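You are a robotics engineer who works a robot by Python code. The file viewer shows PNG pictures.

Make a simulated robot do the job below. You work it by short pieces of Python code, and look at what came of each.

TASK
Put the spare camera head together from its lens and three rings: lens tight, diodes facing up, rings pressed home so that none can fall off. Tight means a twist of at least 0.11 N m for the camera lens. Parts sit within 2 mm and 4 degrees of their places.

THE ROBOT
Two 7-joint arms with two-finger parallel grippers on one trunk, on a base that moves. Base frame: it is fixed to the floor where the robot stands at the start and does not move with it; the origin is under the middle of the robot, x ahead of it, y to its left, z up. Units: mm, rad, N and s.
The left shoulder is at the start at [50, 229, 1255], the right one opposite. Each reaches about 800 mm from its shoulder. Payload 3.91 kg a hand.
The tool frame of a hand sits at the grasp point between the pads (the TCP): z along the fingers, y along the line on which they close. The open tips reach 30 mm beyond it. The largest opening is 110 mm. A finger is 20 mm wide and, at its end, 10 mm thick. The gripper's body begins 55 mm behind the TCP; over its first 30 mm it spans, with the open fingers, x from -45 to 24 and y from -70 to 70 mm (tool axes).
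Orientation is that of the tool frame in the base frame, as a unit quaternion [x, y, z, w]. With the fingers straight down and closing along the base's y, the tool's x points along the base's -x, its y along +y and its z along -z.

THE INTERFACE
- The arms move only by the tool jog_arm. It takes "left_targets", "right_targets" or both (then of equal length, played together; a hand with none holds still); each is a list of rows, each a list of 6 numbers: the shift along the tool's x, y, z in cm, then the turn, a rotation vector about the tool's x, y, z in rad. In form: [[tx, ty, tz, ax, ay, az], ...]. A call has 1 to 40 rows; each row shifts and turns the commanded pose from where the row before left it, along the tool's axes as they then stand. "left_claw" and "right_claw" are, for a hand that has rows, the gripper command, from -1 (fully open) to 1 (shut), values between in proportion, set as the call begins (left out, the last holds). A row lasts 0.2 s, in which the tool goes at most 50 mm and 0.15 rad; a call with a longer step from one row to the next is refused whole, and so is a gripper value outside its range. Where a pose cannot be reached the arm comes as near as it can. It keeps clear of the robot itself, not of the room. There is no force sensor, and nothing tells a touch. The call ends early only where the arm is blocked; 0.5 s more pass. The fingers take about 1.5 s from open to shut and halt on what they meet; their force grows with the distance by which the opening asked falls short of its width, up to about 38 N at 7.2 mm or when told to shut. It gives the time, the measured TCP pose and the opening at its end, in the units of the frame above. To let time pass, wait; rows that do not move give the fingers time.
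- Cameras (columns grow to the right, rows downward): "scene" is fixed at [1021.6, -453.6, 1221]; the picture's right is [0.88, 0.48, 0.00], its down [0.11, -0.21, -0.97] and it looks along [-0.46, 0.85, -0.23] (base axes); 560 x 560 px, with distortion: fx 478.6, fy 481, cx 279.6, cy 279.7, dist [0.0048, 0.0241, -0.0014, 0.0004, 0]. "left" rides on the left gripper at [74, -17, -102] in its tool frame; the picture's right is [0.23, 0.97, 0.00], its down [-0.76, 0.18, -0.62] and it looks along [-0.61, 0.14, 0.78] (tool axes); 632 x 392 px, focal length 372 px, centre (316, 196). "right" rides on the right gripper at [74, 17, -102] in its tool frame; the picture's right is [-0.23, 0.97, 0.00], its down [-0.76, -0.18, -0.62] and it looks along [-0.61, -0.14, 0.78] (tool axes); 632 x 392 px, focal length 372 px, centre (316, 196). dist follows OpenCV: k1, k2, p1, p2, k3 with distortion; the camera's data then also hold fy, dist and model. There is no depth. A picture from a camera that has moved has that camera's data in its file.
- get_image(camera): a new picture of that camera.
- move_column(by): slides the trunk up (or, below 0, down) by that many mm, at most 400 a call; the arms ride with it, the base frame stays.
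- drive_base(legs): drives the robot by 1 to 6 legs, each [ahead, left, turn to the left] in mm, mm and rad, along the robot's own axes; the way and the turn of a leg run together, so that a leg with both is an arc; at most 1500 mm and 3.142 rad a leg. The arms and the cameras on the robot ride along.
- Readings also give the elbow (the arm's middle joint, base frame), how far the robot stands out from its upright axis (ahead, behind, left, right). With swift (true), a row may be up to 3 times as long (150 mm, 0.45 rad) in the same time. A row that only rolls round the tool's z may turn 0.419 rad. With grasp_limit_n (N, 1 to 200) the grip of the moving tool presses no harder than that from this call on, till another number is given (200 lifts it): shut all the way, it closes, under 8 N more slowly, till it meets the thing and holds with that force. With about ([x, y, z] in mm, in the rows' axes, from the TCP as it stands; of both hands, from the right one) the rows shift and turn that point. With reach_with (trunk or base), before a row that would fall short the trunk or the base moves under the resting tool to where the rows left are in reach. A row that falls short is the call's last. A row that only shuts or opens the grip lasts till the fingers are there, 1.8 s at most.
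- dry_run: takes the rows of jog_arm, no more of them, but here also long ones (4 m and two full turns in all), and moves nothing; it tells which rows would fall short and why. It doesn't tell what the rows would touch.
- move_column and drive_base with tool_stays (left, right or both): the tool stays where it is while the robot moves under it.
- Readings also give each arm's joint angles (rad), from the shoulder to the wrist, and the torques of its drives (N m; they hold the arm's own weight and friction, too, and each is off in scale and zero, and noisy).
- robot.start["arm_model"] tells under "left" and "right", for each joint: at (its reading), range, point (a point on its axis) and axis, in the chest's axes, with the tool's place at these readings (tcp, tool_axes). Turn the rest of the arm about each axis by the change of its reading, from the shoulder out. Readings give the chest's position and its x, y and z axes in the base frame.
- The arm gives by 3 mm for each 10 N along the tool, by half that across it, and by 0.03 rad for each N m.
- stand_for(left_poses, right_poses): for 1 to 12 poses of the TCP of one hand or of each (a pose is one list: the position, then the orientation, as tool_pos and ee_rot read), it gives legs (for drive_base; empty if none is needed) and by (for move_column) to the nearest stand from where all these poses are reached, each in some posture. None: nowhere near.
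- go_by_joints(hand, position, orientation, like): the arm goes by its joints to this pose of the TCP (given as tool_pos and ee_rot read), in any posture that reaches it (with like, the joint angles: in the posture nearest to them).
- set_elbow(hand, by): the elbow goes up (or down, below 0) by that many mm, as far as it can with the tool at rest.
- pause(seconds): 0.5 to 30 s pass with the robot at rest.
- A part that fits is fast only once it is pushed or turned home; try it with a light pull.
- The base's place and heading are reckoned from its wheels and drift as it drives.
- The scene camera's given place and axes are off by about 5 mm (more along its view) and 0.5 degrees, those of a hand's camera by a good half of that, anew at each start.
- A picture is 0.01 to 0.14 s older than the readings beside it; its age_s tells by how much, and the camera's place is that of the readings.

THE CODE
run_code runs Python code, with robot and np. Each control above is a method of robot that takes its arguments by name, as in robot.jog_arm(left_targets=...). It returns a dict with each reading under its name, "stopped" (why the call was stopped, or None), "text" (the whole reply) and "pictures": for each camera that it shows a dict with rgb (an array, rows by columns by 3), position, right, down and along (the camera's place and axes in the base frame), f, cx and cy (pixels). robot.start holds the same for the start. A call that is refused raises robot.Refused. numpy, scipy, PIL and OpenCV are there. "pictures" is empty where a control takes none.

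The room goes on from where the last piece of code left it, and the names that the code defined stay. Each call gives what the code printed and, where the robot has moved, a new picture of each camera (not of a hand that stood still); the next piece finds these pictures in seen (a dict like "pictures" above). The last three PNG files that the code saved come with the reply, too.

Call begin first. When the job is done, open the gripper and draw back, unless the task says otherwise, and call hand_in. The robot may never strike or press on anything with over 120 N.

Request:
begin()

```text
The code runs in /workdir/runs/start0.
t: 0.0
left_tool_pos: [386.1, 426.8, 1156.9]
left_ee_rot: [0.002, 1.0, 0.0, 0.001]
left_opening: 110.1
left_joint angles: [1.815, -0.384, 1.548, 1.838, 1.321, 1.62, 1.676]
left_joint torques: [12.36, -1.76, -5.76, -2.44, -0.12, 0.06, -0.15]
left_elbow: [335.9, 131.9, 1327.3]
right_tool_pos: [441.2, -7.3, 1195.6]
right_ee_rot: [0.0, 1.0, 0.0, 0.001]
right_opening: 109.8
right_joint angles: [1.745, 0.244, -1.379, 1.529, -1.408, 1.808, -1.82]
right_joint torques: [15.79, 0.27, 4.76, 0.12, 0.13, 0.01, 0.09]
right_elbow: [351.6, -282.1, 1310.6]
trunk travel left (down, up): [-475.0, 28.0]
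robot x, y, heading: [1.0, -0.3, 0.004]
stands out: [486.0, 295.0, 497.0, 346.0]
chest position: [0.1, -1.3, 1255.1]
chest axes: [[1.0, 0.0, 0.0], [0.0, 1.0, 0.0], [0.0, 0.0, 1.0]]
at 0 s; pictures: scene, right, left
```

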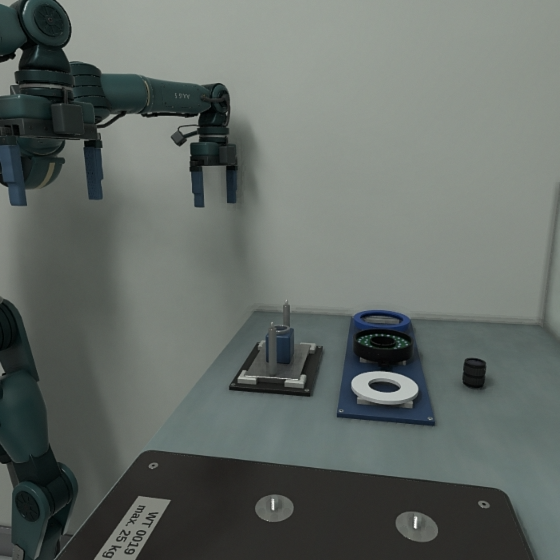

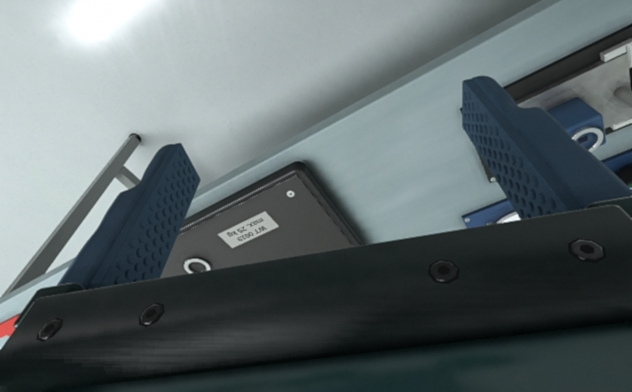

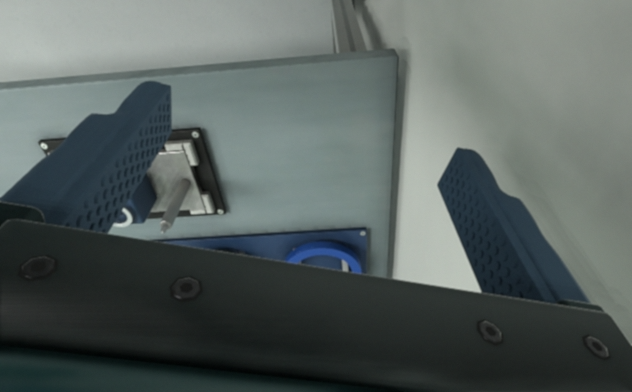

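```python
import json
print(robot.start.keys())
for k,v in robot.start.items():
    if k not in('pictures','text'): print(k, v)
for c,p in robot.start['pictures'].items():
    print(c,{k:(v if k!='rgb' else v.shape) for k,v in p.items()})
from PIL import Image
im=Image.fromarray(robot.start['pictures']['scene']['rgb'])
im.crop((210,270,510,450)).resize((1500,900),Image.LANCZOS).save('a.png')
```

```text
dict_keys(['stopped', 'text', 't', 'left_tool_pos', 'left_ee_rot', 'left_opening', 'left_joint angles', 'left_joint torques', 'left_elbow', 'right_tool_pos', 'right_ee_rot', 'right_opening', 'right_joint angles', 'right_joint torques', 'right_elbow', 'trunk travel left (down, up)', 'robot x, y, heading', 'stands out', 'chest position', 'chest axes', 'pictures', 'arm_model'])
stopped None
t 0.0
left_tool_pos [386.1, 426.8, 1156.9]
left_ee_rot [0.002, 1.0, 0.0, 0.001]
left_opening 110.1
left_joint angles [1.815, -0.384, 1.548, 1.838, 1.321, 1.62, 1.676]
left_joint torques [12.36, -1.76, -5.76, -2.44, -0.12, 0.06, -0.15]
left_elbow [335.9, 131.9, 1327.3]
right_tool_pos [441.2, -7.3, 1195.6]
right_ee_rot [0.0, 1.0, 0.0, 0.001]
right_opening 109.8
right_joint angles [1.745, 0.244, -1.379, 1.529, -1.408, 1.808, -1.82]
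right_joint torques [15.79, 0.27, 4.76, 0.12, 0.13, 0.01, 0.09]
right_elbow [351.6, -282.1, 1310.6]
trunk travel left (down, up) [-475.0, 28.0]
robot x, y, heading [1.0, -0.3, 0.004]
stands out [486.0, 295.0, 497.0, 346.0]
chest position [0.1, -1.3, 1255.1]
chest axes [[1.0, 0.0, 0.0], [0.0, 1.0, 0.0], [0.0, 0.0, 1.0]]
arm_model {'left': {'at': [1.81549, -0.38345, 1.54723, 1.83853, 1.32139, 1.62019, 1.67569], 'range': [[-1.15192, 2.96706], [-0.40143, 2.56563], [-2.56563, 2.56563], [0.03491, 2.51327], [-2.86234, 2.86234], [-2.00713, 2.00713], [-3.00197, 3.00197]], 'point': [[50.0, 164.6, 0.0], [50.0, 229.0, 0.0], [133.7, 194.2, 20.9], [336.1, 131.6, 71.9], [365.5, 224.6, 81.7], [387.2, 427.2, 91.9], [387.2, 427.2, 36.9]], 'axis': [[0.0, -1.0, 0.0], [-0.2423, 0.0, 0.9702], [-0.8997, 0.3741, -0.2247], [-0.2508, -0.0218, 0.9678], [-0.1063, -0.9931, -0.05], [-0.9943, 0.1065, -0.0002], [-0.0003, -0.0006, 1.0]], 'slides': [False, False, False, False, False, False, False], 'tcp': [387.3, 427.3, -98.1], 'tool_axes': [[-1.0, 0.0018, -0.0003], [0.0018, 1.0, 0.0006], [0.0003, 0.0006, -1.0]]}, 'right': {'at': [1.74481, 0.24382, -1.37846, 1.52908, -1.40778, 1.80903, -1.82003], 'range': [[-1.15192, 2.96706], [-0.40143, 2.56563], [-2.56563, 2.56563], [0.03491, 2.51327], [-2.86234, 2.86234], [-2.00713, 2.00713], [-3.00197, 3.00197]], 'point': [[50.0, -164.6, 0.0], [50.0, -229.0, 0.0], [138.9, -251.4, 15.6], [350.3, -284.8, 56.7], [392.3, -200.0, 82.5], [441.2, -7.9, 130.6], [441.2, -7.9, 75.6]], 'axis': [[0.0, -1.0, 0.0], [0.1731, 0.0, -0.9849], [0.9558, -0.2414, 0.168], [-0.2153, -0.1855, 0.9588], [0.2399, 0.9416, 0.2361], [-0.969, 0.247, -0.0006], [0.0006, 0.0, -1.0]], 'slides': [False, False, False, False, False, False, False], 'tcp': [441.3, -7.9, -59.4], 'tool_axes': [[-1.0, 0.0004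, -0.0006], [0.0004, 1.0, 0.0], [0.0006, 0.0, -1.0]]}}
scene {'position': array([1021.6, -453.6, 1221. ]), 'right': array([0.8783, 0.478 , 0.    ]), 'down': array([ 0.1122, -0.2061, -0.9721]), 'along': array([-0.4647,  0.8538, -0.2346]), 'f': 478.6, 'cx': 279.6, 'cy': 279.7, 'fy': 481.0, 'dist': array([ 0.0048,  0.0241, -0.0014,  0.0004,  0.    ]), 'model': 'radial', 'age_s': 0.105, 'rgb': (560, 560, 3)}
right {'position': array([ 368.4,    9.7, 1297.7]), 'right': array([2.273e-01, 9.739e-01, 4.000e-04]), 'down': array([ 0.7607, -0.1779,  0.6244]), 'along': array([ 0.608 , -0.1415, -0.7812]), 'f': 372.4, 'cx': 316.0, 'cy': 196.0, 'age_s': 0.031, 'rgb': (392, 632, 3)}
left {'position': array([ 314.8,  409.2, 1259.5]), 'right': array([-0.226 ,  0.9742,  0.0012]), 'down': array([0.7624, 0.1761, 0.6227]), 'along': array([ 0.6064,  0.1417, -0.7825]), 'f': 372.4, 'cx': 316.0, 'cy': 196.0, 'age_s': 0.031, 'rgb': (392, 632, 3)}
at 0 s; pictures: a.png
```

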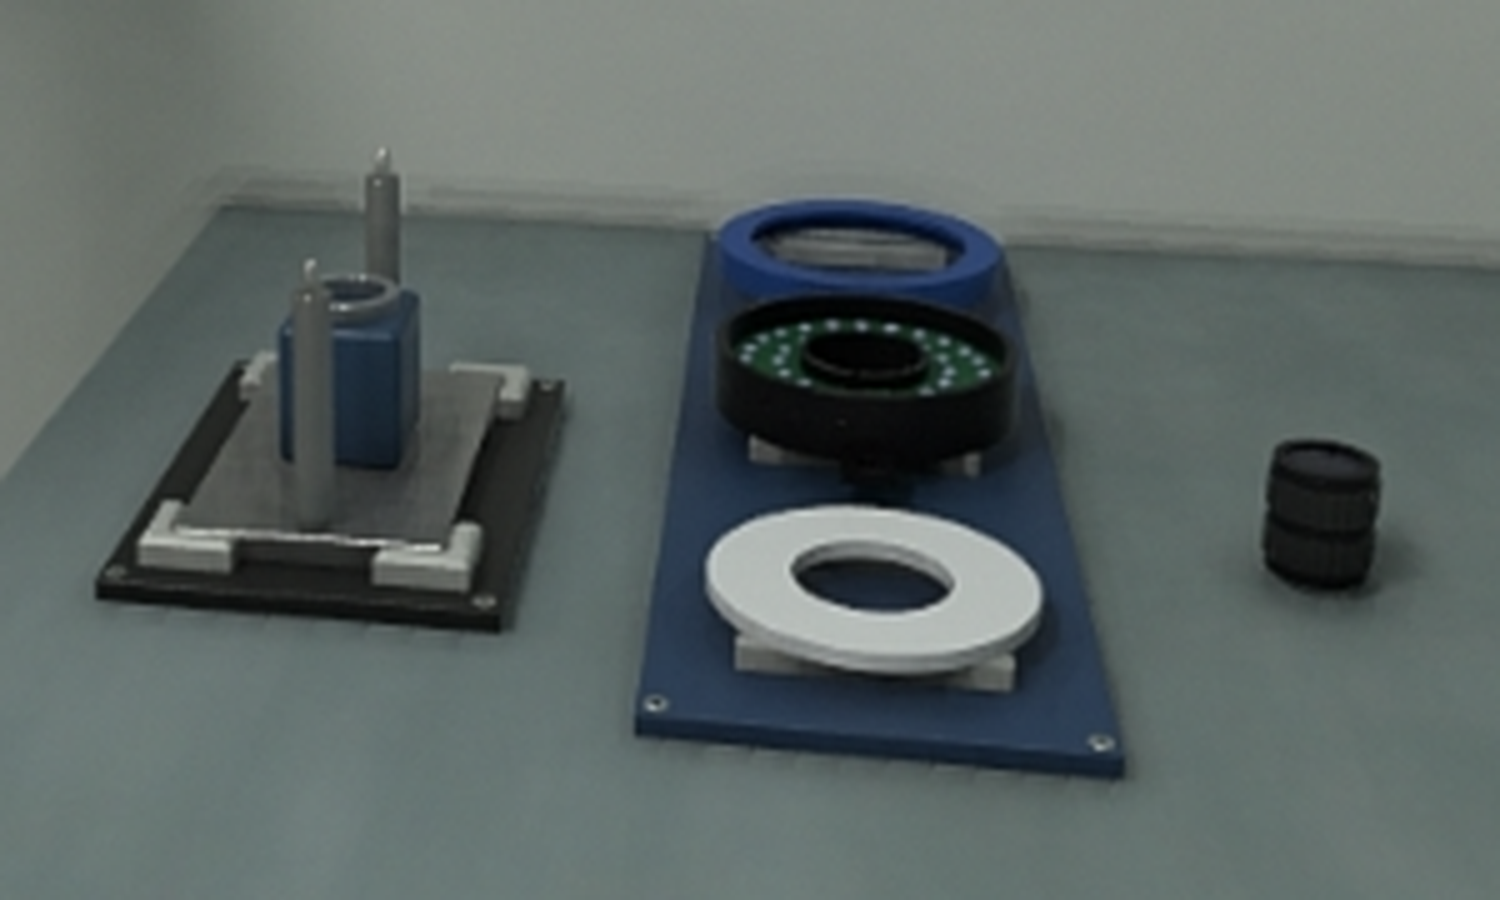

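```python
import cv2
from scipy.spatial.transform import Rotation as Rot
np.set_printoptions(precision=2,suppress=True,linewidth=160)
def ray(p,u,v):
    if 'dist' in p:
        K=np.array([[p['f'],0,p['cx']],[0,p.get('fy',p['f']),p['cy']],[0,0,1]])
        x,y=cv2.undistortPoints(np.array([[[u,v]]],float),K,np.array(p['dist']))[0,0]
    else:
        x=(u-p['cx'])/p['f'];y=(v-p['cy'])/p['f']
    d=x*np.array(p['right'])+y*np.array(p['down'])+np.array(p['along'])
    return np.array(p['position'],float),d/np.linalg.norm(d)
def onz(p,u,v,z):
    o,d=ray(p,u,v);return o+d*(z-o[2])/d[2]
def proj(p,X):
    X=np.atleast_2d(X)-np.array(p['position'])
    c=np.stack([X@p['right'],X@p['down'],X@p['along']],1)
    if 'dist' in p:
        K=np.array([[p['f'],0,p['cx']],[0,p.get('fy',p['f']),p['cy']],[0,0,1]])
        return cv2.projectPoints(c.astype(float),np.zeros(3),np.zeros(3),K,np.array(p['dist']))[0][:,0]
    return np.stack([p['cx']+p['f']*c[:,0]/c[:,2],p['cy']+p['f']*c[:,1]/c[:,2]],1)
def tri(obs):
    A=np.zeros((3,3));b=np.zeros(3)
    for p,u,v in obs:
        o,d=ray(p,u,v);M=np.eye(3)-np.outer(d,d);A+=M;b+=M@o
    X=np.linalg.solve(A,b)
    return X,[np.round(proj(p,X)[0]-[u,v],1) for p,u,v in obs]
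P0=robot.start['pictures']
print(tri([(P0['scene'],286.5,299.5),(P0['left'],163,234)]))
print(tri([(P0['scene'],319.5,347),(P0['left'],221,211)]))
X,_=tri([(P0['scene'],319.5,347),(P0['left'],221,211)])
for n,(u,v) in dict(lens=(474,384),white=(385,398),led=(384,360),blue=(382,330),cam=(279,360),t1=(338,417),t2=(435,425),corner=(254,311)).items():
    print(n,onz(P0['scene'],u,v,X[2]-8))
```

```text
(array([620.29, 313.51, 974.89]), [array([ 0.7, -0.5]), array([-0.5, -1.3])])
(array([668.94, 358.29, 873.1 ]), [array([ 0. , -0.1]), array([-0. , -0.1])])
lens [954.19 347.94 865.1 ]
white [838.48 228.73 865.1 ]
led [793.48 374.47 865.1 ]
blue [741.06 535.29 865.1 ]
cam [620.79 280.44 865.1 ]
t1 [795.43 139.25 865.1 ]
t2 [923.17 184.23 865.1 ]
corner [418.98 519.91 865.1 ]
at 0 s; pictures: none, as the robot has not moved
```

```python
def ortho(p,z,x0,x1,y0,y1,s=1.0,grid=50):
    # picture: up = +x, left = +y
    xs=np.arange(x1,x0,-1/s);ys=np.arange(y1,y0,-1/s)
    Xg,Yg=np.meshgrid(xs,ys,indexing='ij')
    pts=np.stack([Xg.ravel(),Yg.ravel(),np.full(Xg.size,z)],1)
    uv=proj(p,pts).astype(np.float32)
    dep=(pts-p['position'])@p['along']
    uv[dep<1]=-10
    im=cv2.remap(p['rgb'],uv[:,0].reshape(Xg.shape),uv[:,1].reshape(Xg.shape),cv2.INTER_CUBIC)
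    im=np.ascontiguousarray(im)
    if grid:
        for x in np.arange(np.ceil(x0/grid)*grid,x1,grid):
            r=int(round((x1-x)*s));cv2.line(im,(0,r),(14,r),(255,255,0),1);cv2.putText(im,str(int(x)),(16,r+4),0,0.4,(255,255,0),1)
            for y in np.arange(np.ceil(y0/grid)*grid,y1,grid):
                c=int(round((y1-y)*s));cv2.drawMarker(im,(c,r),(255,255,0),cv2.MARKER_CROSS,5,1)
        for y in np.arange(np.ceil(y0/grid)*grid,y1,grid):
            c=int(round((y1-y)*s));cv2.putText(im,str(int(y)),(c-12,12),0,0.4,(255,255,0),1)
    return im
def save(im,n): Image.fromarray(im).save(n)
for c in P0: save(ortho(P0[c],865,300,1200,-500,700,0.8,100),c+'_o.png')
```

```text
at 0 s; pictures: scene_o.png, right_o.png, left_o.png
```

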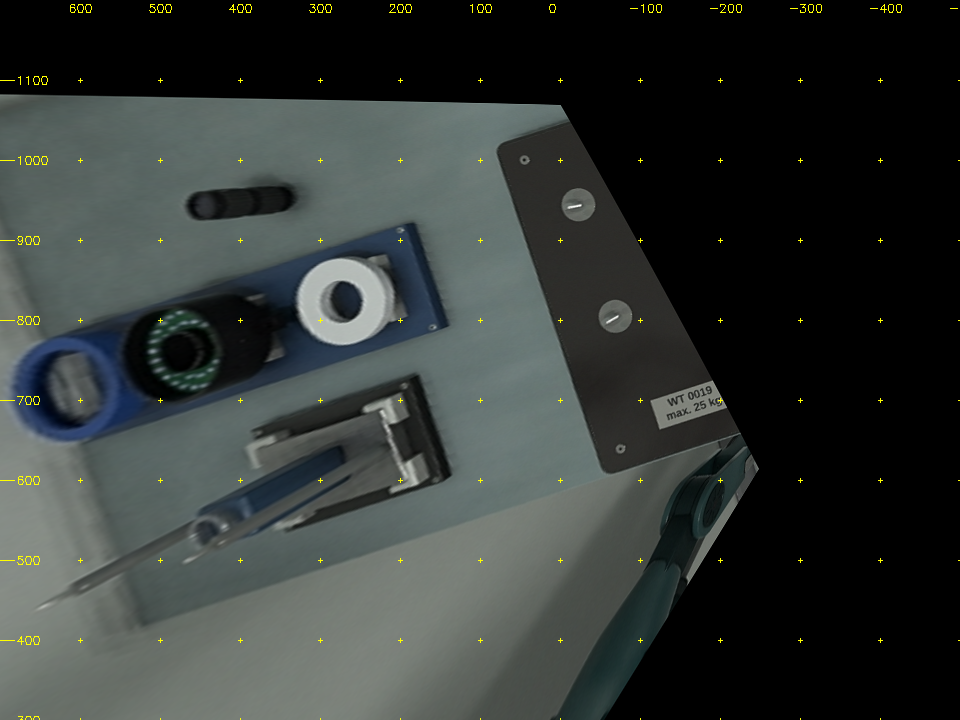

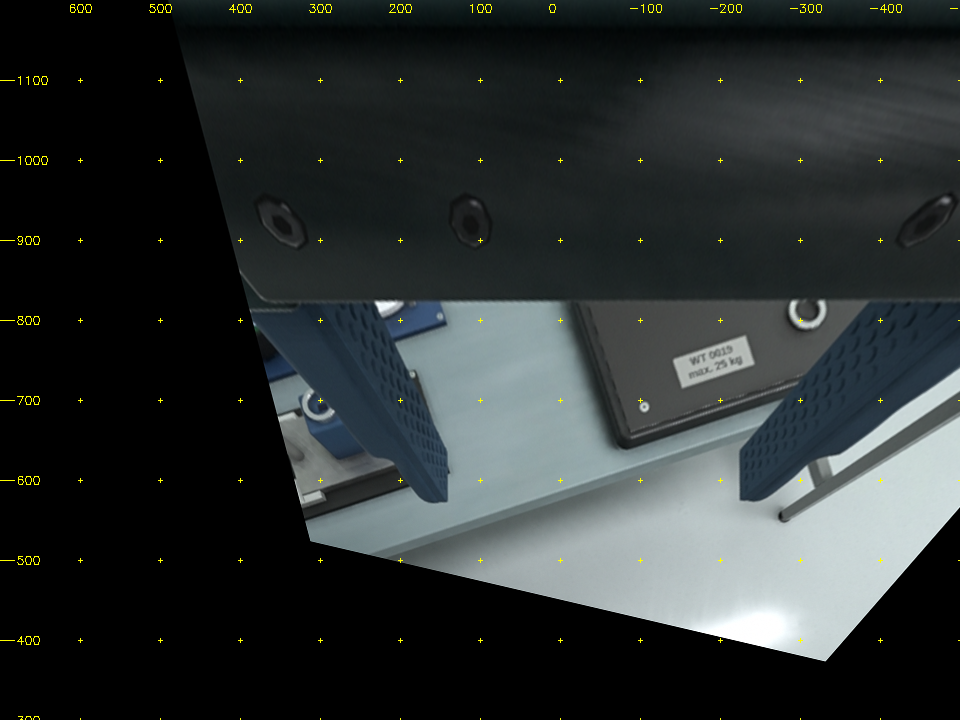

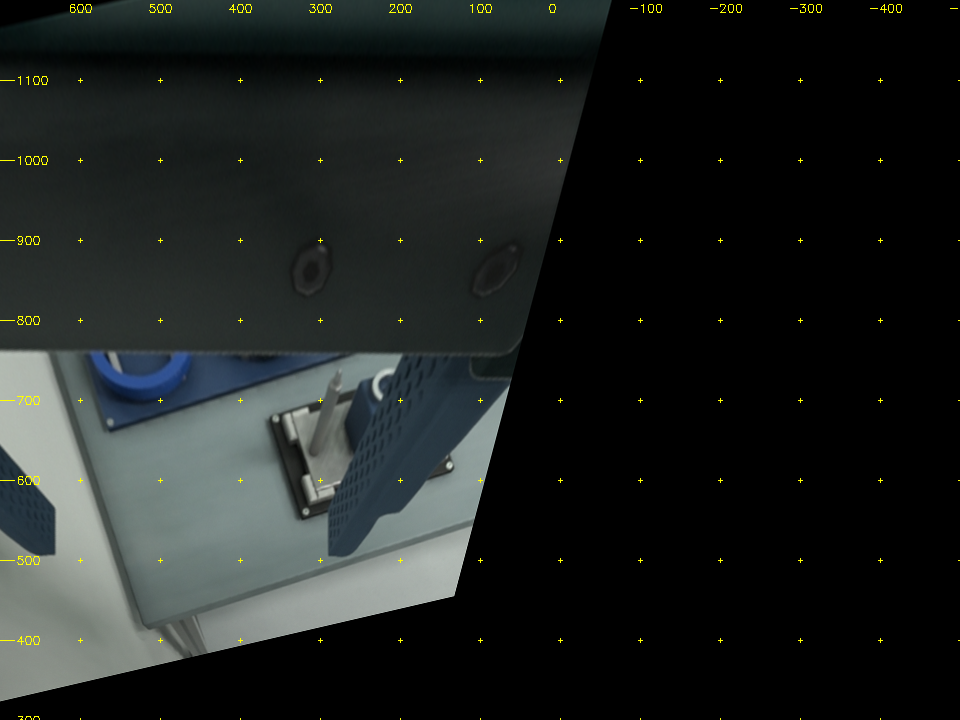

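```python
A0=0.31
def Rdown(yaw=0.0):  # fingers down, tool x toward the robot for yaw=0
    return Rot.from_euler('z',yaw)*Rot.from_quat([0,1,0,0])
q=list(Rdown(A0).as_quat())
poses=[[637,266,960]+q,[830,240,900]+q,[790,360,900]+q,[750,490,900]+q,[954,348,890]+q,[954,348,1000]+q]
for kw in (dict(left_poses=poses),dict(right_poses=poses),dict(left_poses=poses[:4]),dict(right_poses=poses[:4])):
    r=robot.stand_for(**kw);print(r['text'])
im=Image.fromarray(P0['scene']['rgb'])
im.crop((0,260,200,560)).resize((800,1200),Image.LANCZOS).save('a.png')
```

```text
legs: [[375.0, 0.0, 0.0], [0.0, 0.0, -0.524]]
by: -300.0
legs: [[300.0, 150.0, 0.0], [0.0, 0.0, 1.047]]
by: -200.0
legs: [[300.0, 0.0, 0.0]]
by: -100.0
legs: [[300.0, 150.0, 0.0], [0.0, 0.0, 1.047]]
by: -200.0
at 0 s; pictures: scene, a.png
```

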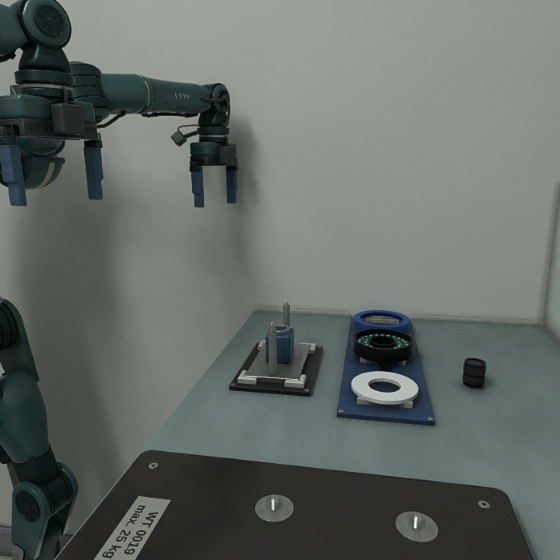

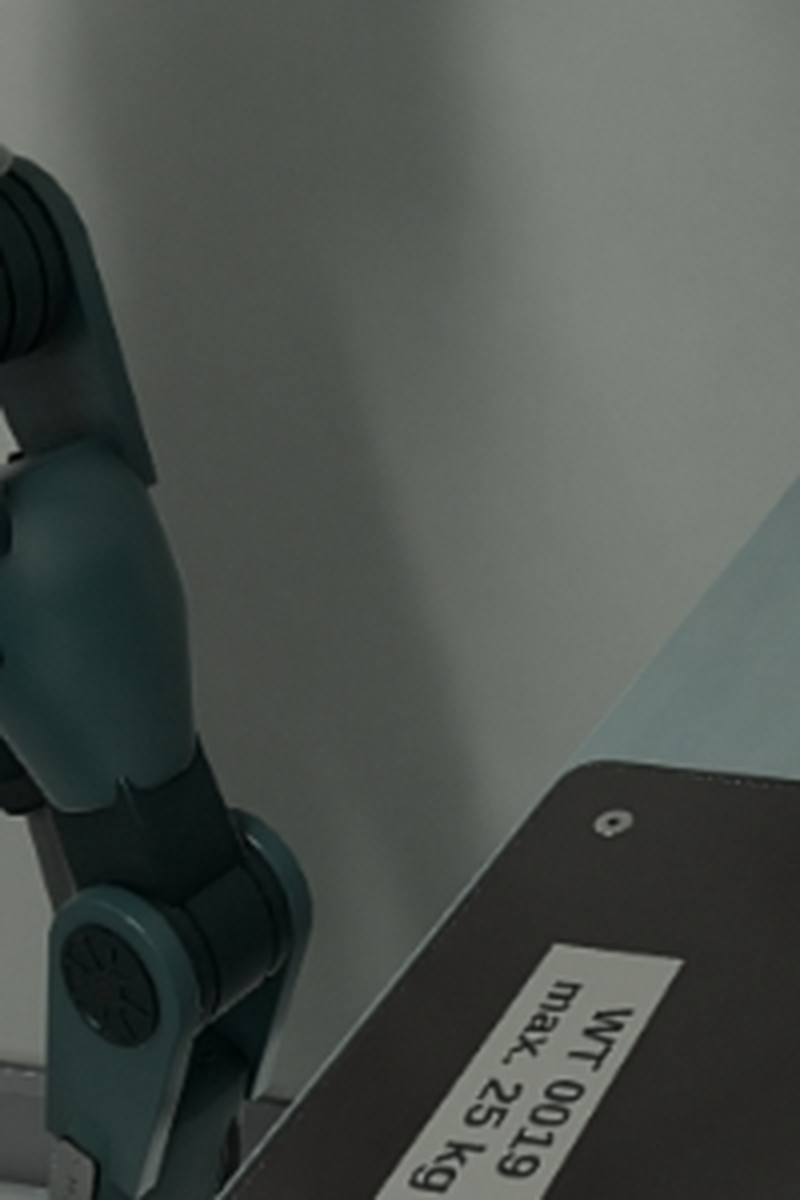

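```python
def ony(p,u,v,y):
    o,d=ray(p,u,v);return o+d*(y-o[1])/d[1]
for n,(u,v,y) in dict(knee=(28,506,-70),kneeL=(78,488,70),thigh=(46,410,60),thigh2=(38,378,60),hip=(20,312,60)).items(): print(n,ony(P0['scene'],u,v,y))
S=dict(robot.start)
def upd(r):
    global S
    for k,v in r.items():
        if k!='pictures': S[k]=v
    if r.get('stopped'): print('STOPPED:',r['stopped'])
    return r
def pose(h): return np.array(S[h+'_tool_pos'],float),Rot.from_quat(S[h+'_ee_rot'])
def rows_to(p0,R0,p1,R1,step=30.,astep=0.12,n=None):
    rv=(R0.inv()*R1).as_rotvec();d=np.array(p1,float)-p0
    if n is None: n=max(1,int(np.ceil(max(np.linalg.norm(d)/step,np.linalg.norm(rv)/astep))))
    rows=[];R=R0
    for i in range(n):
        rows.append([float(x) for x in list(R.inv().apply(d/n)/10)+list(rv/n)]);R=R*Rot.from_rotvec(rv/n)
    return rows
def st(h):
    p,R=pose(h);e=(R*Rdown().inv()).as_euler('ZYX')
    print(h,'t',S['t'],p,'ypr',np.round(e,3).tolist(),'open',S[h+'_opening'],'q',S[h+'_joint angles'],'tau',S[h+'_joint torques'],'elb',S[h+'_elbow'])
def go(h,p,R=None,step=30.,astep=0.12,claw=None,dry=False,quiet=False,**kw):
    p0,R0=pose(h)
    if R is None:R=R0
    rows=rows_to(p0,R0,p,R,step,astep)
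    if dry:
        r=robot.dry_run(**{h+'_targets':rows[:40]});print(r['text']);return r
    for i in range(0,len(rows),40):
        a={h+'_targets':rows[i:i+40]}
        if claw is not None:a[h+'_claw']=claw
        r=upd(robot.jog_arm(**a,**kw))
        if r['stopped']:break
    if not quiet: st(h)
    return r
go('right',[400,-230,1195],Rdown(),dry=True)
go('left',[430,200,1160],Rdown(),dry=True)
r=go('right',[400,-230,1195],Rdown())
r=go('left',[430,200,1160],Rdown())
print(r['text'])
```

```text
knee [363.24 -70.   699.76]
kneeL [292.77  70.   613.25]
thigh [238.41  60.   768.84]
thigh2 [226.29  60.   831.36]
hip [197.98  60.   955.88]
every row is in reach
left hand would fall short: row 5, 6, 7, 8 (row 5: the arm would meet the robot's body; short by 17.0 mm and 0.0 rad; another posture of the arm reaches the last pose; with reach_with the robot looks for a place from which the rows are in reach)
right t 2.1 [ 400.3 -227.7 1196. ] ypr [-0.0, -0.004, 0.002] open 109.8 q [1.81, 0.949, -1.428, 1.958, -1.307, 1.824, -2.089] tau [12.09, -1.81, 4.51, -0.77, 0.14, 0.12, 0.11] elb [239.5, -471.0, 1305.2]
left t 4.6 [ 411.5  302.5 1159.4] ypr [-0.002, 0.0, 0.004] open 110.1 q [2.585, -0.386, 2.553, 1.927, 0.712, 1.021, 2.34] tau [9.86, -0.22, -3.18, -4.87, 0.0, 0.07, -0.19] elb [218.6, 121.7, 1492.7]
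t: 4.6
left_tool_pos: [411.5, 302.5, 1159.4]
left_ee_rot: [0.001, 1.0, 0.002, 0.0]
left_opening: 110.1
left_joint angles: [2.585, -0.386, 2.553, 1.927, 0.712, 1.021, 2.34]
left_joint torques: [9.86, -0.22, -3.18, -4.87, 0.0, 0.07, -0.19]
left_elbow: [218.6, 121.7, 1492.7]
left hand out of reach, approached as far as the arm can: row 5 (row 5: the arm would meet the robot's body; short by 15.0 mm and 0.0 rad)
right_tool_pos: [401.2, -227.4, 1196.5]
right_ee_rot: [0.0, 1.0, 0.0, 0.001]
right_opening: 109.8
right_joint angles: [1.833, 0.948, -1.452, 1.953, -1.3, 1.815, -2.093]
right_joint torques: [12.56, -1.21, 4.71, -0.57, 0.16, -0.03, 0.16]
right_elbow: [238.2, -464.8, 1308.8]
left joints allow a turn about the tool's z of: [5.236, 0.0]
trunk travel left (down, up): [-475.0, 28.0]
robot x, y, heading: [1.0, -0.3, 0.004]
stands out: [461.0, 295.0, 373.0, 533.0]
chest position: [0.3, 0.4, 1254.2]
chest axes: [[1.0, 0.0, -0.0001], [0.0, 1.0, 0.0], [0.0001, 0.0, 1.0]]
at 5 s; pictures: scene, right, left
```

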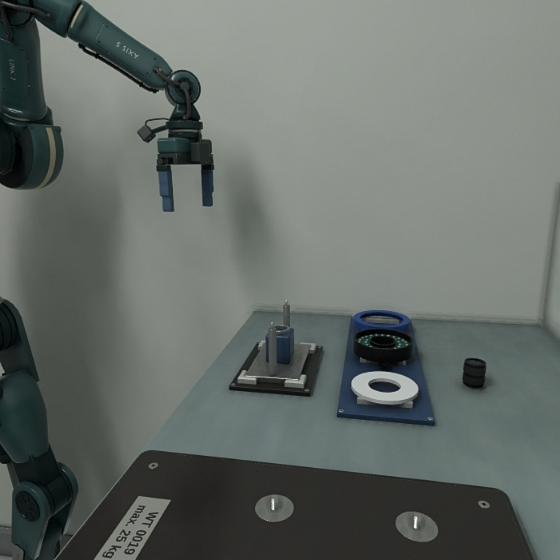

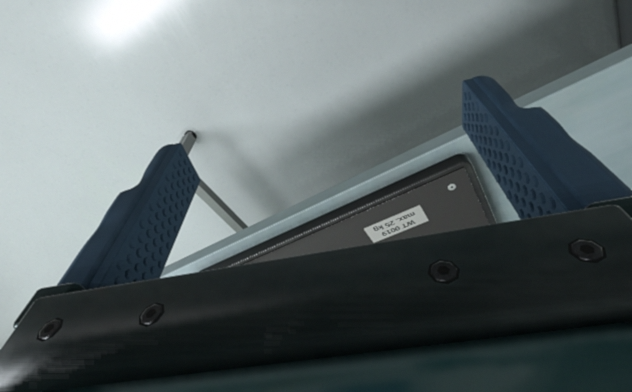

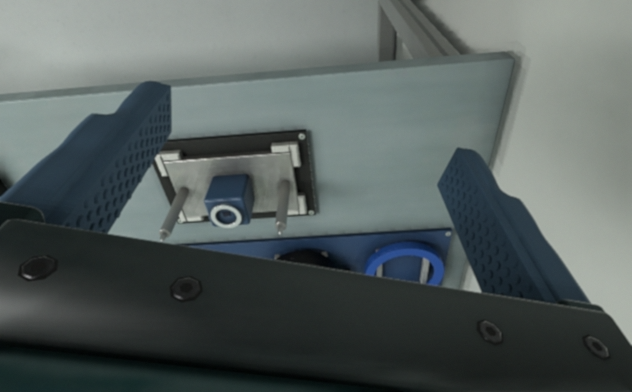

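```python
def uv_(X):
    d=np.array(X[:2])-[420,515];return np.array([d[0]*np.cos(A0)+d[1]*np.sin(A0),-d[0]*np.sin(A0)+d[1]*np.cos(A0)])
for n,(c,u,v) in dict(w1=('right',618,10),w2=('right',621,45),w3=('scene',3,527),w4=('scene',68,535),leg=('right',192,133)).items():
    X=onz(seen[c],u,v,0);print(n,X,uv_(X))
AM=robot.start['arm_model']
def fk(h,q,allp=False):
    m=AM[h];R=np.eye(3);t=np.zeros(3);pts=[]
    for i in range(7):
        a=np.array(m['axis'][i]);a=a/np.linalg.norm(a);p=np.array(m['point'][i])
        pts.append(R@p+t)
        Ri=Rot.from_rotvec(a*(q[i]-m['at'][i])).as_matrix()
        t=R@(p-Ri@p)+t;R=R@Ri
    P=R@np.array(m['tcp'])+t;Rt=R@np.array(m['tool_axes']).T
    if allp:return P,Rt,np.array(pts)
    return P,Rt
from scipy.optimize import least_squares
def chest(): return np.array(S['chest position']),np.array(S['chest axes']).T
def ik(h,p,R,q0,ch=None,w=0.5):
    c,Rc=ch if ch is not None else chest()
    pl=Rc.T@(np.array(p)-c);Rl=Rc.T@R.as_matrix();rg=np.array(AM[h]['range'])
    def f(q):
        P,Rt=fk(h,q);return np.r_[P-pl,200*Rot.from_matrix(Rt@Rl.T).as_rotvec(),w*(q-q0)]
    s=least_squares(f,np.clip(q0,rg[:,0]+.03,rg[:,1]-.03),bounds=(rg[:,0]+.02,rg[:,1]-.02))
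    return s.x,np.linalg.norm(s.fun[:6]),Rc@fk(h,s.x,True)[2][3]+c
for h in('left','right'):
    c,Rc=chest();print(Rc@fk(h,S[h+'_joint angles'])[0]+c,S[h+'_tool_pos'])
for q0 in ([1.8,0.9,1.4,1.9,1.3,1.8,2.0],[1.0,0.5,0.9,1.9,1.3,1.8,1.0],[2.4,0.9,2,1.9,.7,1.2,2.0],[1.8,0.9,1.4,1.9,-1.8,-1.8,-1.0]):
    print(ik('left',[430,200,1160],Rdown(),np.array(q0)))
```

```text
w1 [815.76 660.89  -0.  ] [421.4   18.21]
w2 [935.35 699.14   0.  ] [546.96  18.15]
w3 [-500.23  339.94    0.  ] [-929.77  114.01]
w4 [-270.29  418.97    0.  ] [-686.68  119.13]
leg [ 916.14 -851.02    0.  ] [   55.78 -1452.26]
[ 411.86  304.17 1159.76] [411.5, 302.5, 1159.4]
[ 401.6  -227.24 1195.81] [401.2, -227.4, 1196.5]
(array([ 2.46, -0.38,  2.55,  1.7 ,  0.84,  1.31,  2.42]), np.float64(69.9416284808795), array([ 246.54,  124.41, 1470.94]))
(array([ 2.46, -0.38,  2.55,  1.7 ,  0.84,  1.31,  2.42]), np.float64(69.9416285024465), array([ 246.54,  124.41, 1470.94]))
(array([ 2.46, -0.38,  2.55,  1.7 ,  0.84,  1.31,  2.42]), np.float64(69.94162849414057), array([ 246.54,  124.41, 1470.94]))
(array([ 2.46, -0.38,  2.55,  1.7 , -2.31, -1.31, -0.73]), np.float64(69.98660338092328), array([ 246.52,  124.41, 1470.95]))
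at 5 s; pictures: none, as the robot has not moved
```

```python
qL=np.array([1.8,0.95,-1.43,1.95,-1.3,1.8,-2.09])
print(ik('left',[430,200,1160],Rdown(),qL))
def chs(x,y,hd,z=1255): return np.array([x,y,z]),Rot.from_euler('z',hd).as_matrix()
T=dict(cam=[637,266,960],camhi=[637,266,1060],white=[830,240,900],led=[790,360,900],blue=[750,490,900],lens=[954,348,890])
for stand in [(250,-30,0,1255),(300,-30,0,1155),(320,0,0,1155),(320,0,-0.25,1155)]:
    print(stand,uv_(stand))
    for n,p in T.items():
        q,e,el=ik('left',p,Rdown(A0),qL,chs(*stand));print('  ',n,q,round(e,1),el,uv_(el))
```

```text
(array([ 1.75,  0.84, -1.48,  1.88, -1.39,  1.74, -2.08]), np.float64(0.00019685703688300724), array([ 268.08,  447.2 , 1294.76]))
(250, -30, 0, 1255) [-328.15 -467.16]
   cam [ 1.39  1.17 -1.71  2.02 -1.77  1.33 -1.95] 0.0 [ 436.63  476.57 1226.74] [  4.11 -41.68]
   camhi [ 1.58  1.21 -1.6   2.08 -1.58  1.55 -1.96] 0.0 [ 428.03  482.05 1255.38] [ -2.4  -33.83]
   white [ 1.31  0.56 -1.67  0.98 -1.63  1.26 -2.38] 0.0 [ 564.51  345.49 1183.68] [  85.91 -205.51]
   led [ 1.3   0.84 -1.66  1.1  -1.6   1.22 -2.56] 0.0 [ 513.23  416.28 1193.09] [  58.67 -122.46]
   blue [ 1.26  1.01 -1.64  0.95 -1.51  1.2  -2.9 ] 0.0 [ 472.01  451.3  1197.83] [ 30.1  -76.53]
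   lens [ 1.28  0.28 -1.47  0.13 -1.64  1.1  -2.98] 61.3 [ 591.53  265.43 1170.71] [  87.22 -290.  ]
(300, -30, 0, 1155) [-280.54 -482.41]
   cam [ 1.58  1.33 -1.6   2.27 -1.58  1.55 -1.9 ] 0.0 [ 442.86  495.46 1155.53] [ 15.81 -25.59]
   camhi [ 1.78  1.29 -1.45  2.21 -1.33  1.79 -1.88] 0.0 [ 451.4   491.64 1179.24] [ 22.77 -31.82]
   white [ 1.48  0.79 -1.63  1.43 -1.62  1.43 -2.18] 0.0 [ 581.85  404.48 1131.83] [ 120.41 -154.63]
   led [ 1.48  1.08 -1.64  1.5  -1.6   1.41 -2.41] 0.0 [ 511.91  463.6  1138.19] [ 71.85 -76.99]
   blue [ 1.48  1.29 -1.66  1.36 -1.56  1.39 -2.76] 0.0 [ 454.14  491.46 1143.51] [ 25.33 -32.83]
   lens [ 1.44  0.32 -1.56  0.17 -1.57  1.41 -2.98] 11.2 [ 647.92  278.66 1117.51] [ 144.96 -294.6 ]
(320, 0, 0, 1155) [-252.34 -459.95]
   cam [ 1.58  1.28 -1.6   2.36 -1.58  1.55 -1.75] 0.0 [ 477.21  520.57 1155.21] [ 56.19 -12.15]
   camhi [ 1.8   1.25 -1.44  2.3  -1.28  1.77 -1.74] 0.0 [ 484.34  516.4  1183.96] [ 61.7 -18.3]
   white [ 1.47  0.78 -1.63  1.55 -1.64  1.44 -2.06] 0.0 [ 603.13  432.93 1131.05] [ 149.36 -134.02]
   led [ 1.48  1.1  -1.65  1.64 -1.63  1.41 -2.29] 0.0 [ 526.69  496.74 1138.54] [ 96.04 -49.93]
   blue [ 1.49  1.35 -1.67  1.54 -1.58  1.39 -2.64] 0.0 [ 456.87  527.12 1145.63] [38.81  0.29]
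   lens [ 1.46  0.45 -1.62  0.5  -1.53  1.43 -2.77] 0.0 [ 656.15  345.08 1121.1 ] [ 173.06 -233.86]
(320, 0, -0.25, 1155) [-252.34 -459.95]
   cam [ 1.57  1.72 -1.59  2.49 -1.56  1.57 -1.8 ] 9.5 [ 477.44  515.73 1154.6 ] [ 54.92 -16.83]
   camhi [ 1.84  1.66 -1.39  2.47 -1.22  1.87 -1.72] 0.0 [ 492.96  512.67 1156.33] [ 68.77 -24.48]
   white [ 1.47  1.2  -1.66  1.8  -1.65  1.41 -1.98] 0.0 [ 621.07  450.14 1140.65] [ 171.7  -123.11]
   led [ 1.51  1.53 -1.71  1.85 -1.63  1.37 -2.26] 0.0 [ 531.56  501.32 1150.19] [102.07 -47.06]
   blue [ 1.55  1.78 -1.76  1.69 -1.59  1.36 -2.67] 0.0 [ 457.25  518.49 1152.31] [36.54 -8.04]
   lens [ 1.45  1.   -1.63  1.02 -1.54  1.4  -2.56] 0.0 [ 663.67  407.06 1131.14] [ 199.12 -177.13]
at 5 s; pictures: none, as the robot has not moved
```

```python
sc0=seen['scene']
r=upd(robot.drive_base(legs=[[220,-110,0]]));print(r['text'])
```

```text
t: 6.8
left_tool_pos: [635.7, 195.9, 1160.8]
left_ee_rot: [0.001, 1.0, 0.001, 0.0]
left_opening: 110.1
left_joint angles: [2.583, -0.384, 2.553, 1.927, 0.714, 1.021, 2.339]
left_joint torques: [10.37, -0.48, -3.05, -5.32, -0.12, 0.11, -0.13]
left_elbow: [441.7, 15.5, 1497.3]
right_tool_pos: [625.6, -335.4, 1196.6]
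right_ee_rot: [0.0, 1.0, 0.0, 0.001]
right_opening: 109.8
right_joint angles: [1.833, 0.948, -1.452, 1.953, -1.3, 1.815, -2.093]
right_joint torques: [12.37, -1.54, 4.87, -0.65, 0.23, 0.03, 0.13]
right_elbow: [462.3, -577.2, 1308.8]
trunk travel left (down, up): [-475.0, 28.0]
robot x, y, heading: [221.5, -107.9, -0.0]
stands out: [462.0, 295.0, 373.0, 533.0]
chest position: [224.0, -108.4, 1255.3]
chest axes: [[1.0, 0.0004, -0.0005], [-0.0004, 1.0, 0.0004], [0.0005, -0.0004, 1.0]]
at 7 s; pictures: scene, right, left
```

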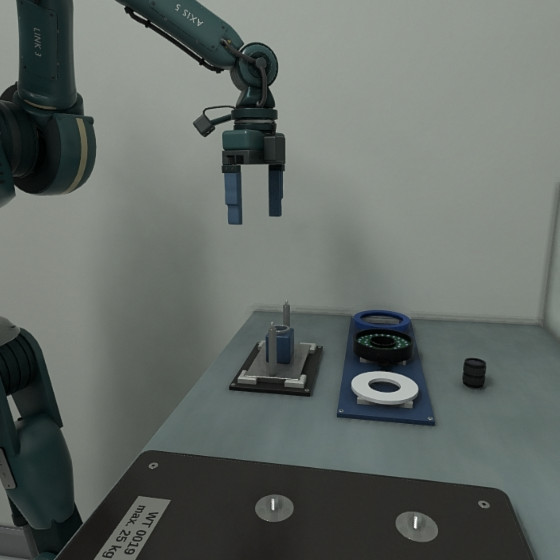

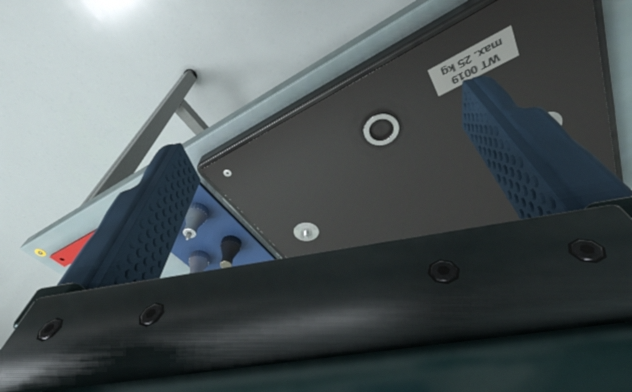

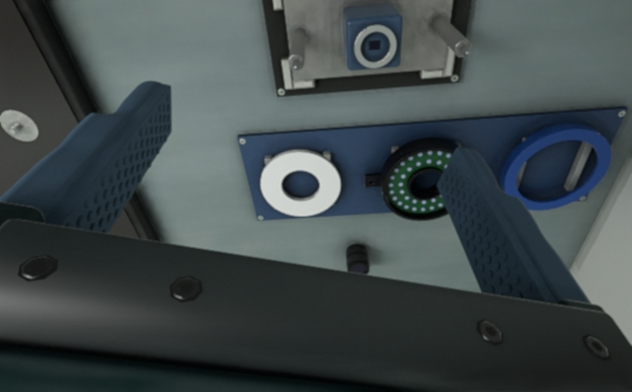

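```python
L1=seen['left'];sc1=seen['scene']
Image.fromarray(L1['rgb']).crop((220,0,632,290)).resize((1648,1160),Image.LANCZOS).save('a.png')
a=np.hstack([sc0['rgb'][260:560,0:120],sc1['rgb'][260:560,0:120]])
Image.fromarray(a).resize((960,1200),Image.LANCZOS).save('b.png')
# silhouette tangents of the thigh front in both pictures, in the robot frame
def line(p,u,v,off):
    o,d=ray(p,u,v);o=o-off
    return [ (o+d*(y-o[1])/d[1]).round(0).tolist() for y in (-70,0,70)]
print(line(sc0,47,420,np.array([0,0,0])));print(line(sc1,72,460,np.array([222,-108,0])))
print(line(sc0,38,378,np.array([0,0,0])));print(line(sc1,62,425,np.array([222,-108,0])))
print('lens',tri([(sc1,474.5,362),(L1,358,268)]))
```

```text
[[436.0, -70.0, 868.0], [329.0, 0.0, 803.0], [222.0, 70.0, 739.0]]
[[411.0, -70.0, 932.0], [313.0, 0.0, 858.0], [214.0, 70.0, 785.0]]
[[428.0, -70.0, 930.0], [319.0, 0.0, 877.0], [211.0, 70.0, 824.0]]
[[402.0, -70.0, 968.0], [301.0, 0.0, 904.0], [200.0, 70.0, 839.0]]
lens (array([952.81, 331.15, 910.04]), [array([-0.2,  0.2]), array([0.1, 0.3])])
at 7 s; pictures: a.png, b.png
```

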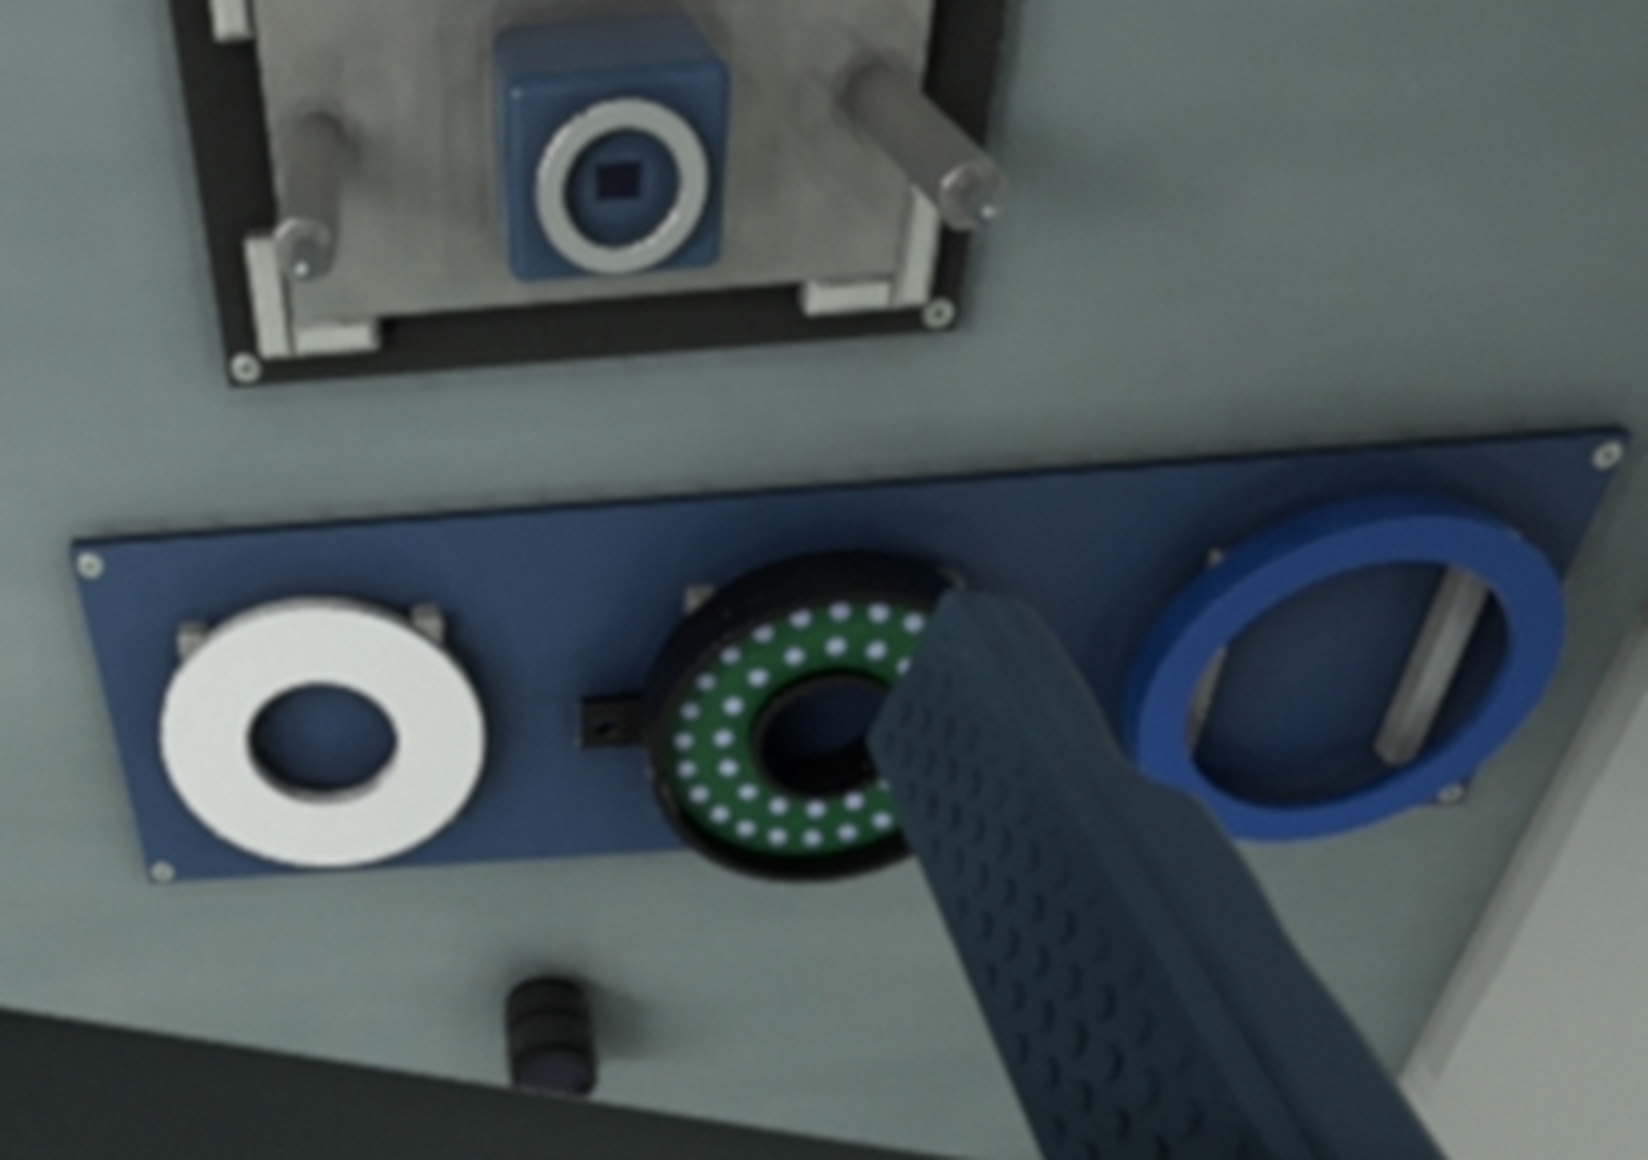

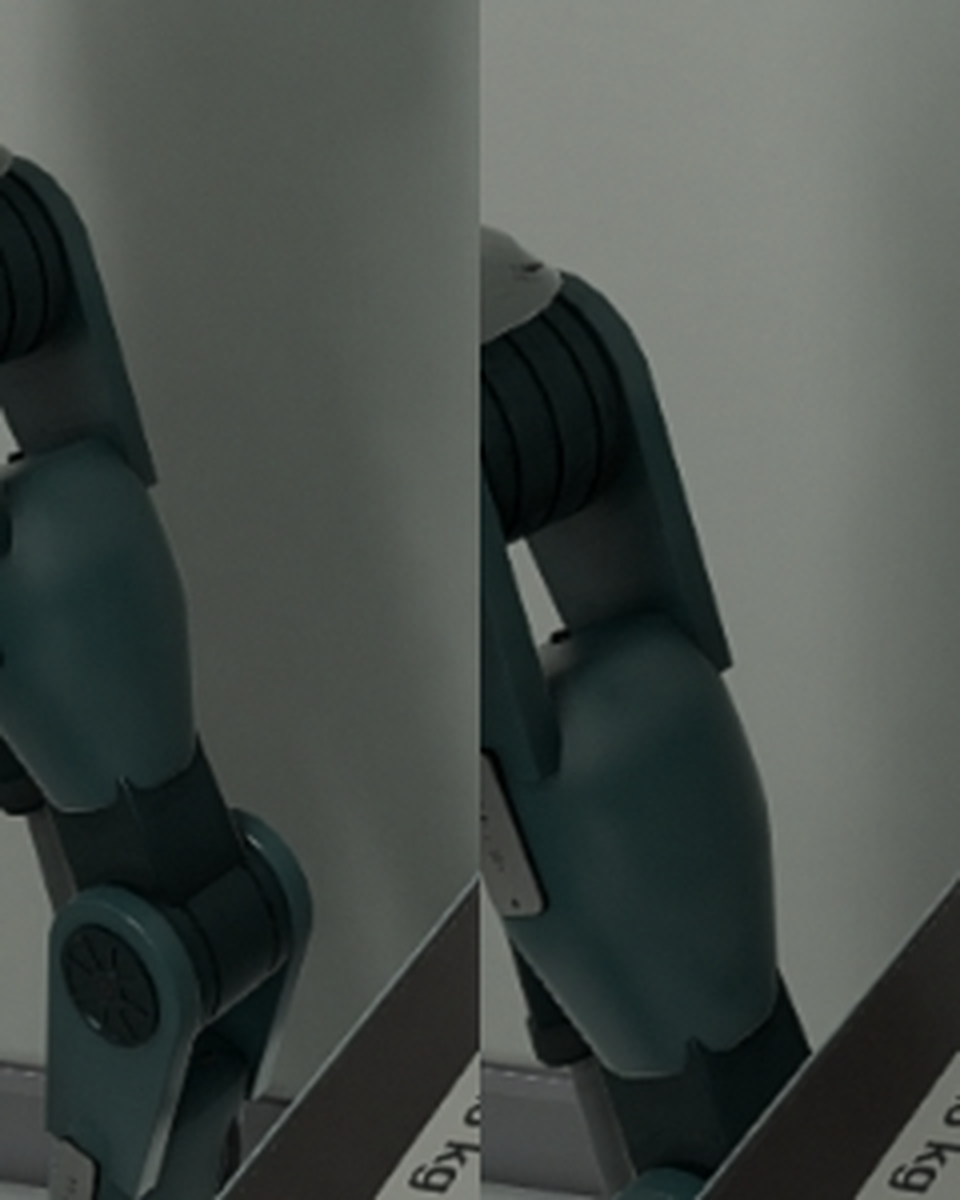

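```python
sc1r=dict(sc1);sc1r['position']=sc1['position']-np.array([223,-108,0])
print('notch',tri([(sc0,31,455),(sc1r,53,520)]))
print('corner',tri([(sc0,39,381.2),(sc1r,63.2,426.2)]))
print('hiptop',tri([(sc0,3,299),(sc1r,20,328)]))
q,e,el=ik('left',[690,190,1170],Rdown(0.1),qL);print(q,e,el,uv_(el))
try:
    r=upd(robot.go_by_joints(hand='left',position=[690,190,1170],orientation=list(Rdown(0.1).as_quat()),like=[float(x) for x in q]));print(r['text'])
except robot.Refused as ex: print('refused',ex)
```

```text
notch (array([ 67.21, 123.18, 582.29]), [array([-0.4,  0.1]), array([ 0.4, -0.2])])
corner (array([ 20.24, 195.29, 721.7 ]), [array([ 0.3, -0.2]), array([-0.3,  0.2])])
hiptop (array([-50.31, 179.36, 917.11]), [array([ 0.1, -0.1]), array([-0.1,  0. ])])
[ 1.76  0.99 -1.49  1.69 -1.44  1.79 -2.32] 0.0006064130916751075 [ 457.75  368.36 1291.92] [  -8.78 -151.17]
refused it found no way there; nothing moved
at 7 s; pictures: scene
```

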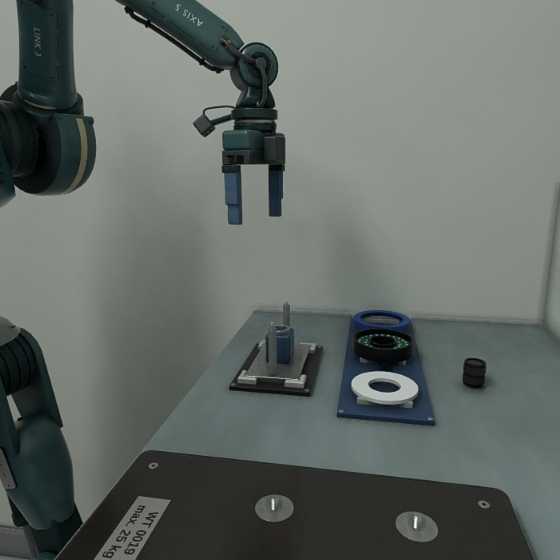

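```python
def Rt(yaw=0,tilt=0,roll=0): # tilt>0: fingers swing forward
    return Rot.from_euler('z',yaw)*Rot.from_euler('y',-tilt)*Rot.from_quat([0,1,0,0])*Rot.from_euler('z',roll)
print(Rt(0,1.2).apply([0,0,1]))
pm=[880,170,1230];Rm=Rt(0,1.0)
for q0 in ([1.6,-.2,1.2,1.0,1.3,1.0,1.5],[1.2,0.1,0,1.0,0,1.0,0],[1.6,.5,-1.2,1.0,-1.3,1.0,-1.5]):
    print(ik('left',pm,Rm,np.array(q0)))
go('left',pm,Rm,dry=True)
```

```text
[ 0.93  0.   -0.36]
(array([ 2.36, -0.38,  2.53,  1.59,  1.97,  0.57,  1.61]), np.float64(0.005250715225723464), array([ 490.95,   15.82, 1451.38]))
(array([ 0.97,  0.3 , -0.16,  1.59,  0.3 , -1.51,  0.16]), np.float64(0.003733088027027857), array([ 529.59,  210.5 , 1103.52]))
(array([ 1.74,  0.89, -1.56,  1.59, -2.19,  0.98, -2.25]), np.float64(0.0017795787490046725), array([ 482.02,  348.61, 1290.32]))
left hand would fall short: row 3, 4, 5, 6, 7, 8, 9 (row 3: the arm would meet the robot's body; short by 5.0 mm and 0.017 rad; another posture of the arm reaches the last pose; with reach_with the robot looks for a place from which the rows are in reach)
at 7 s; pictures: scene
```

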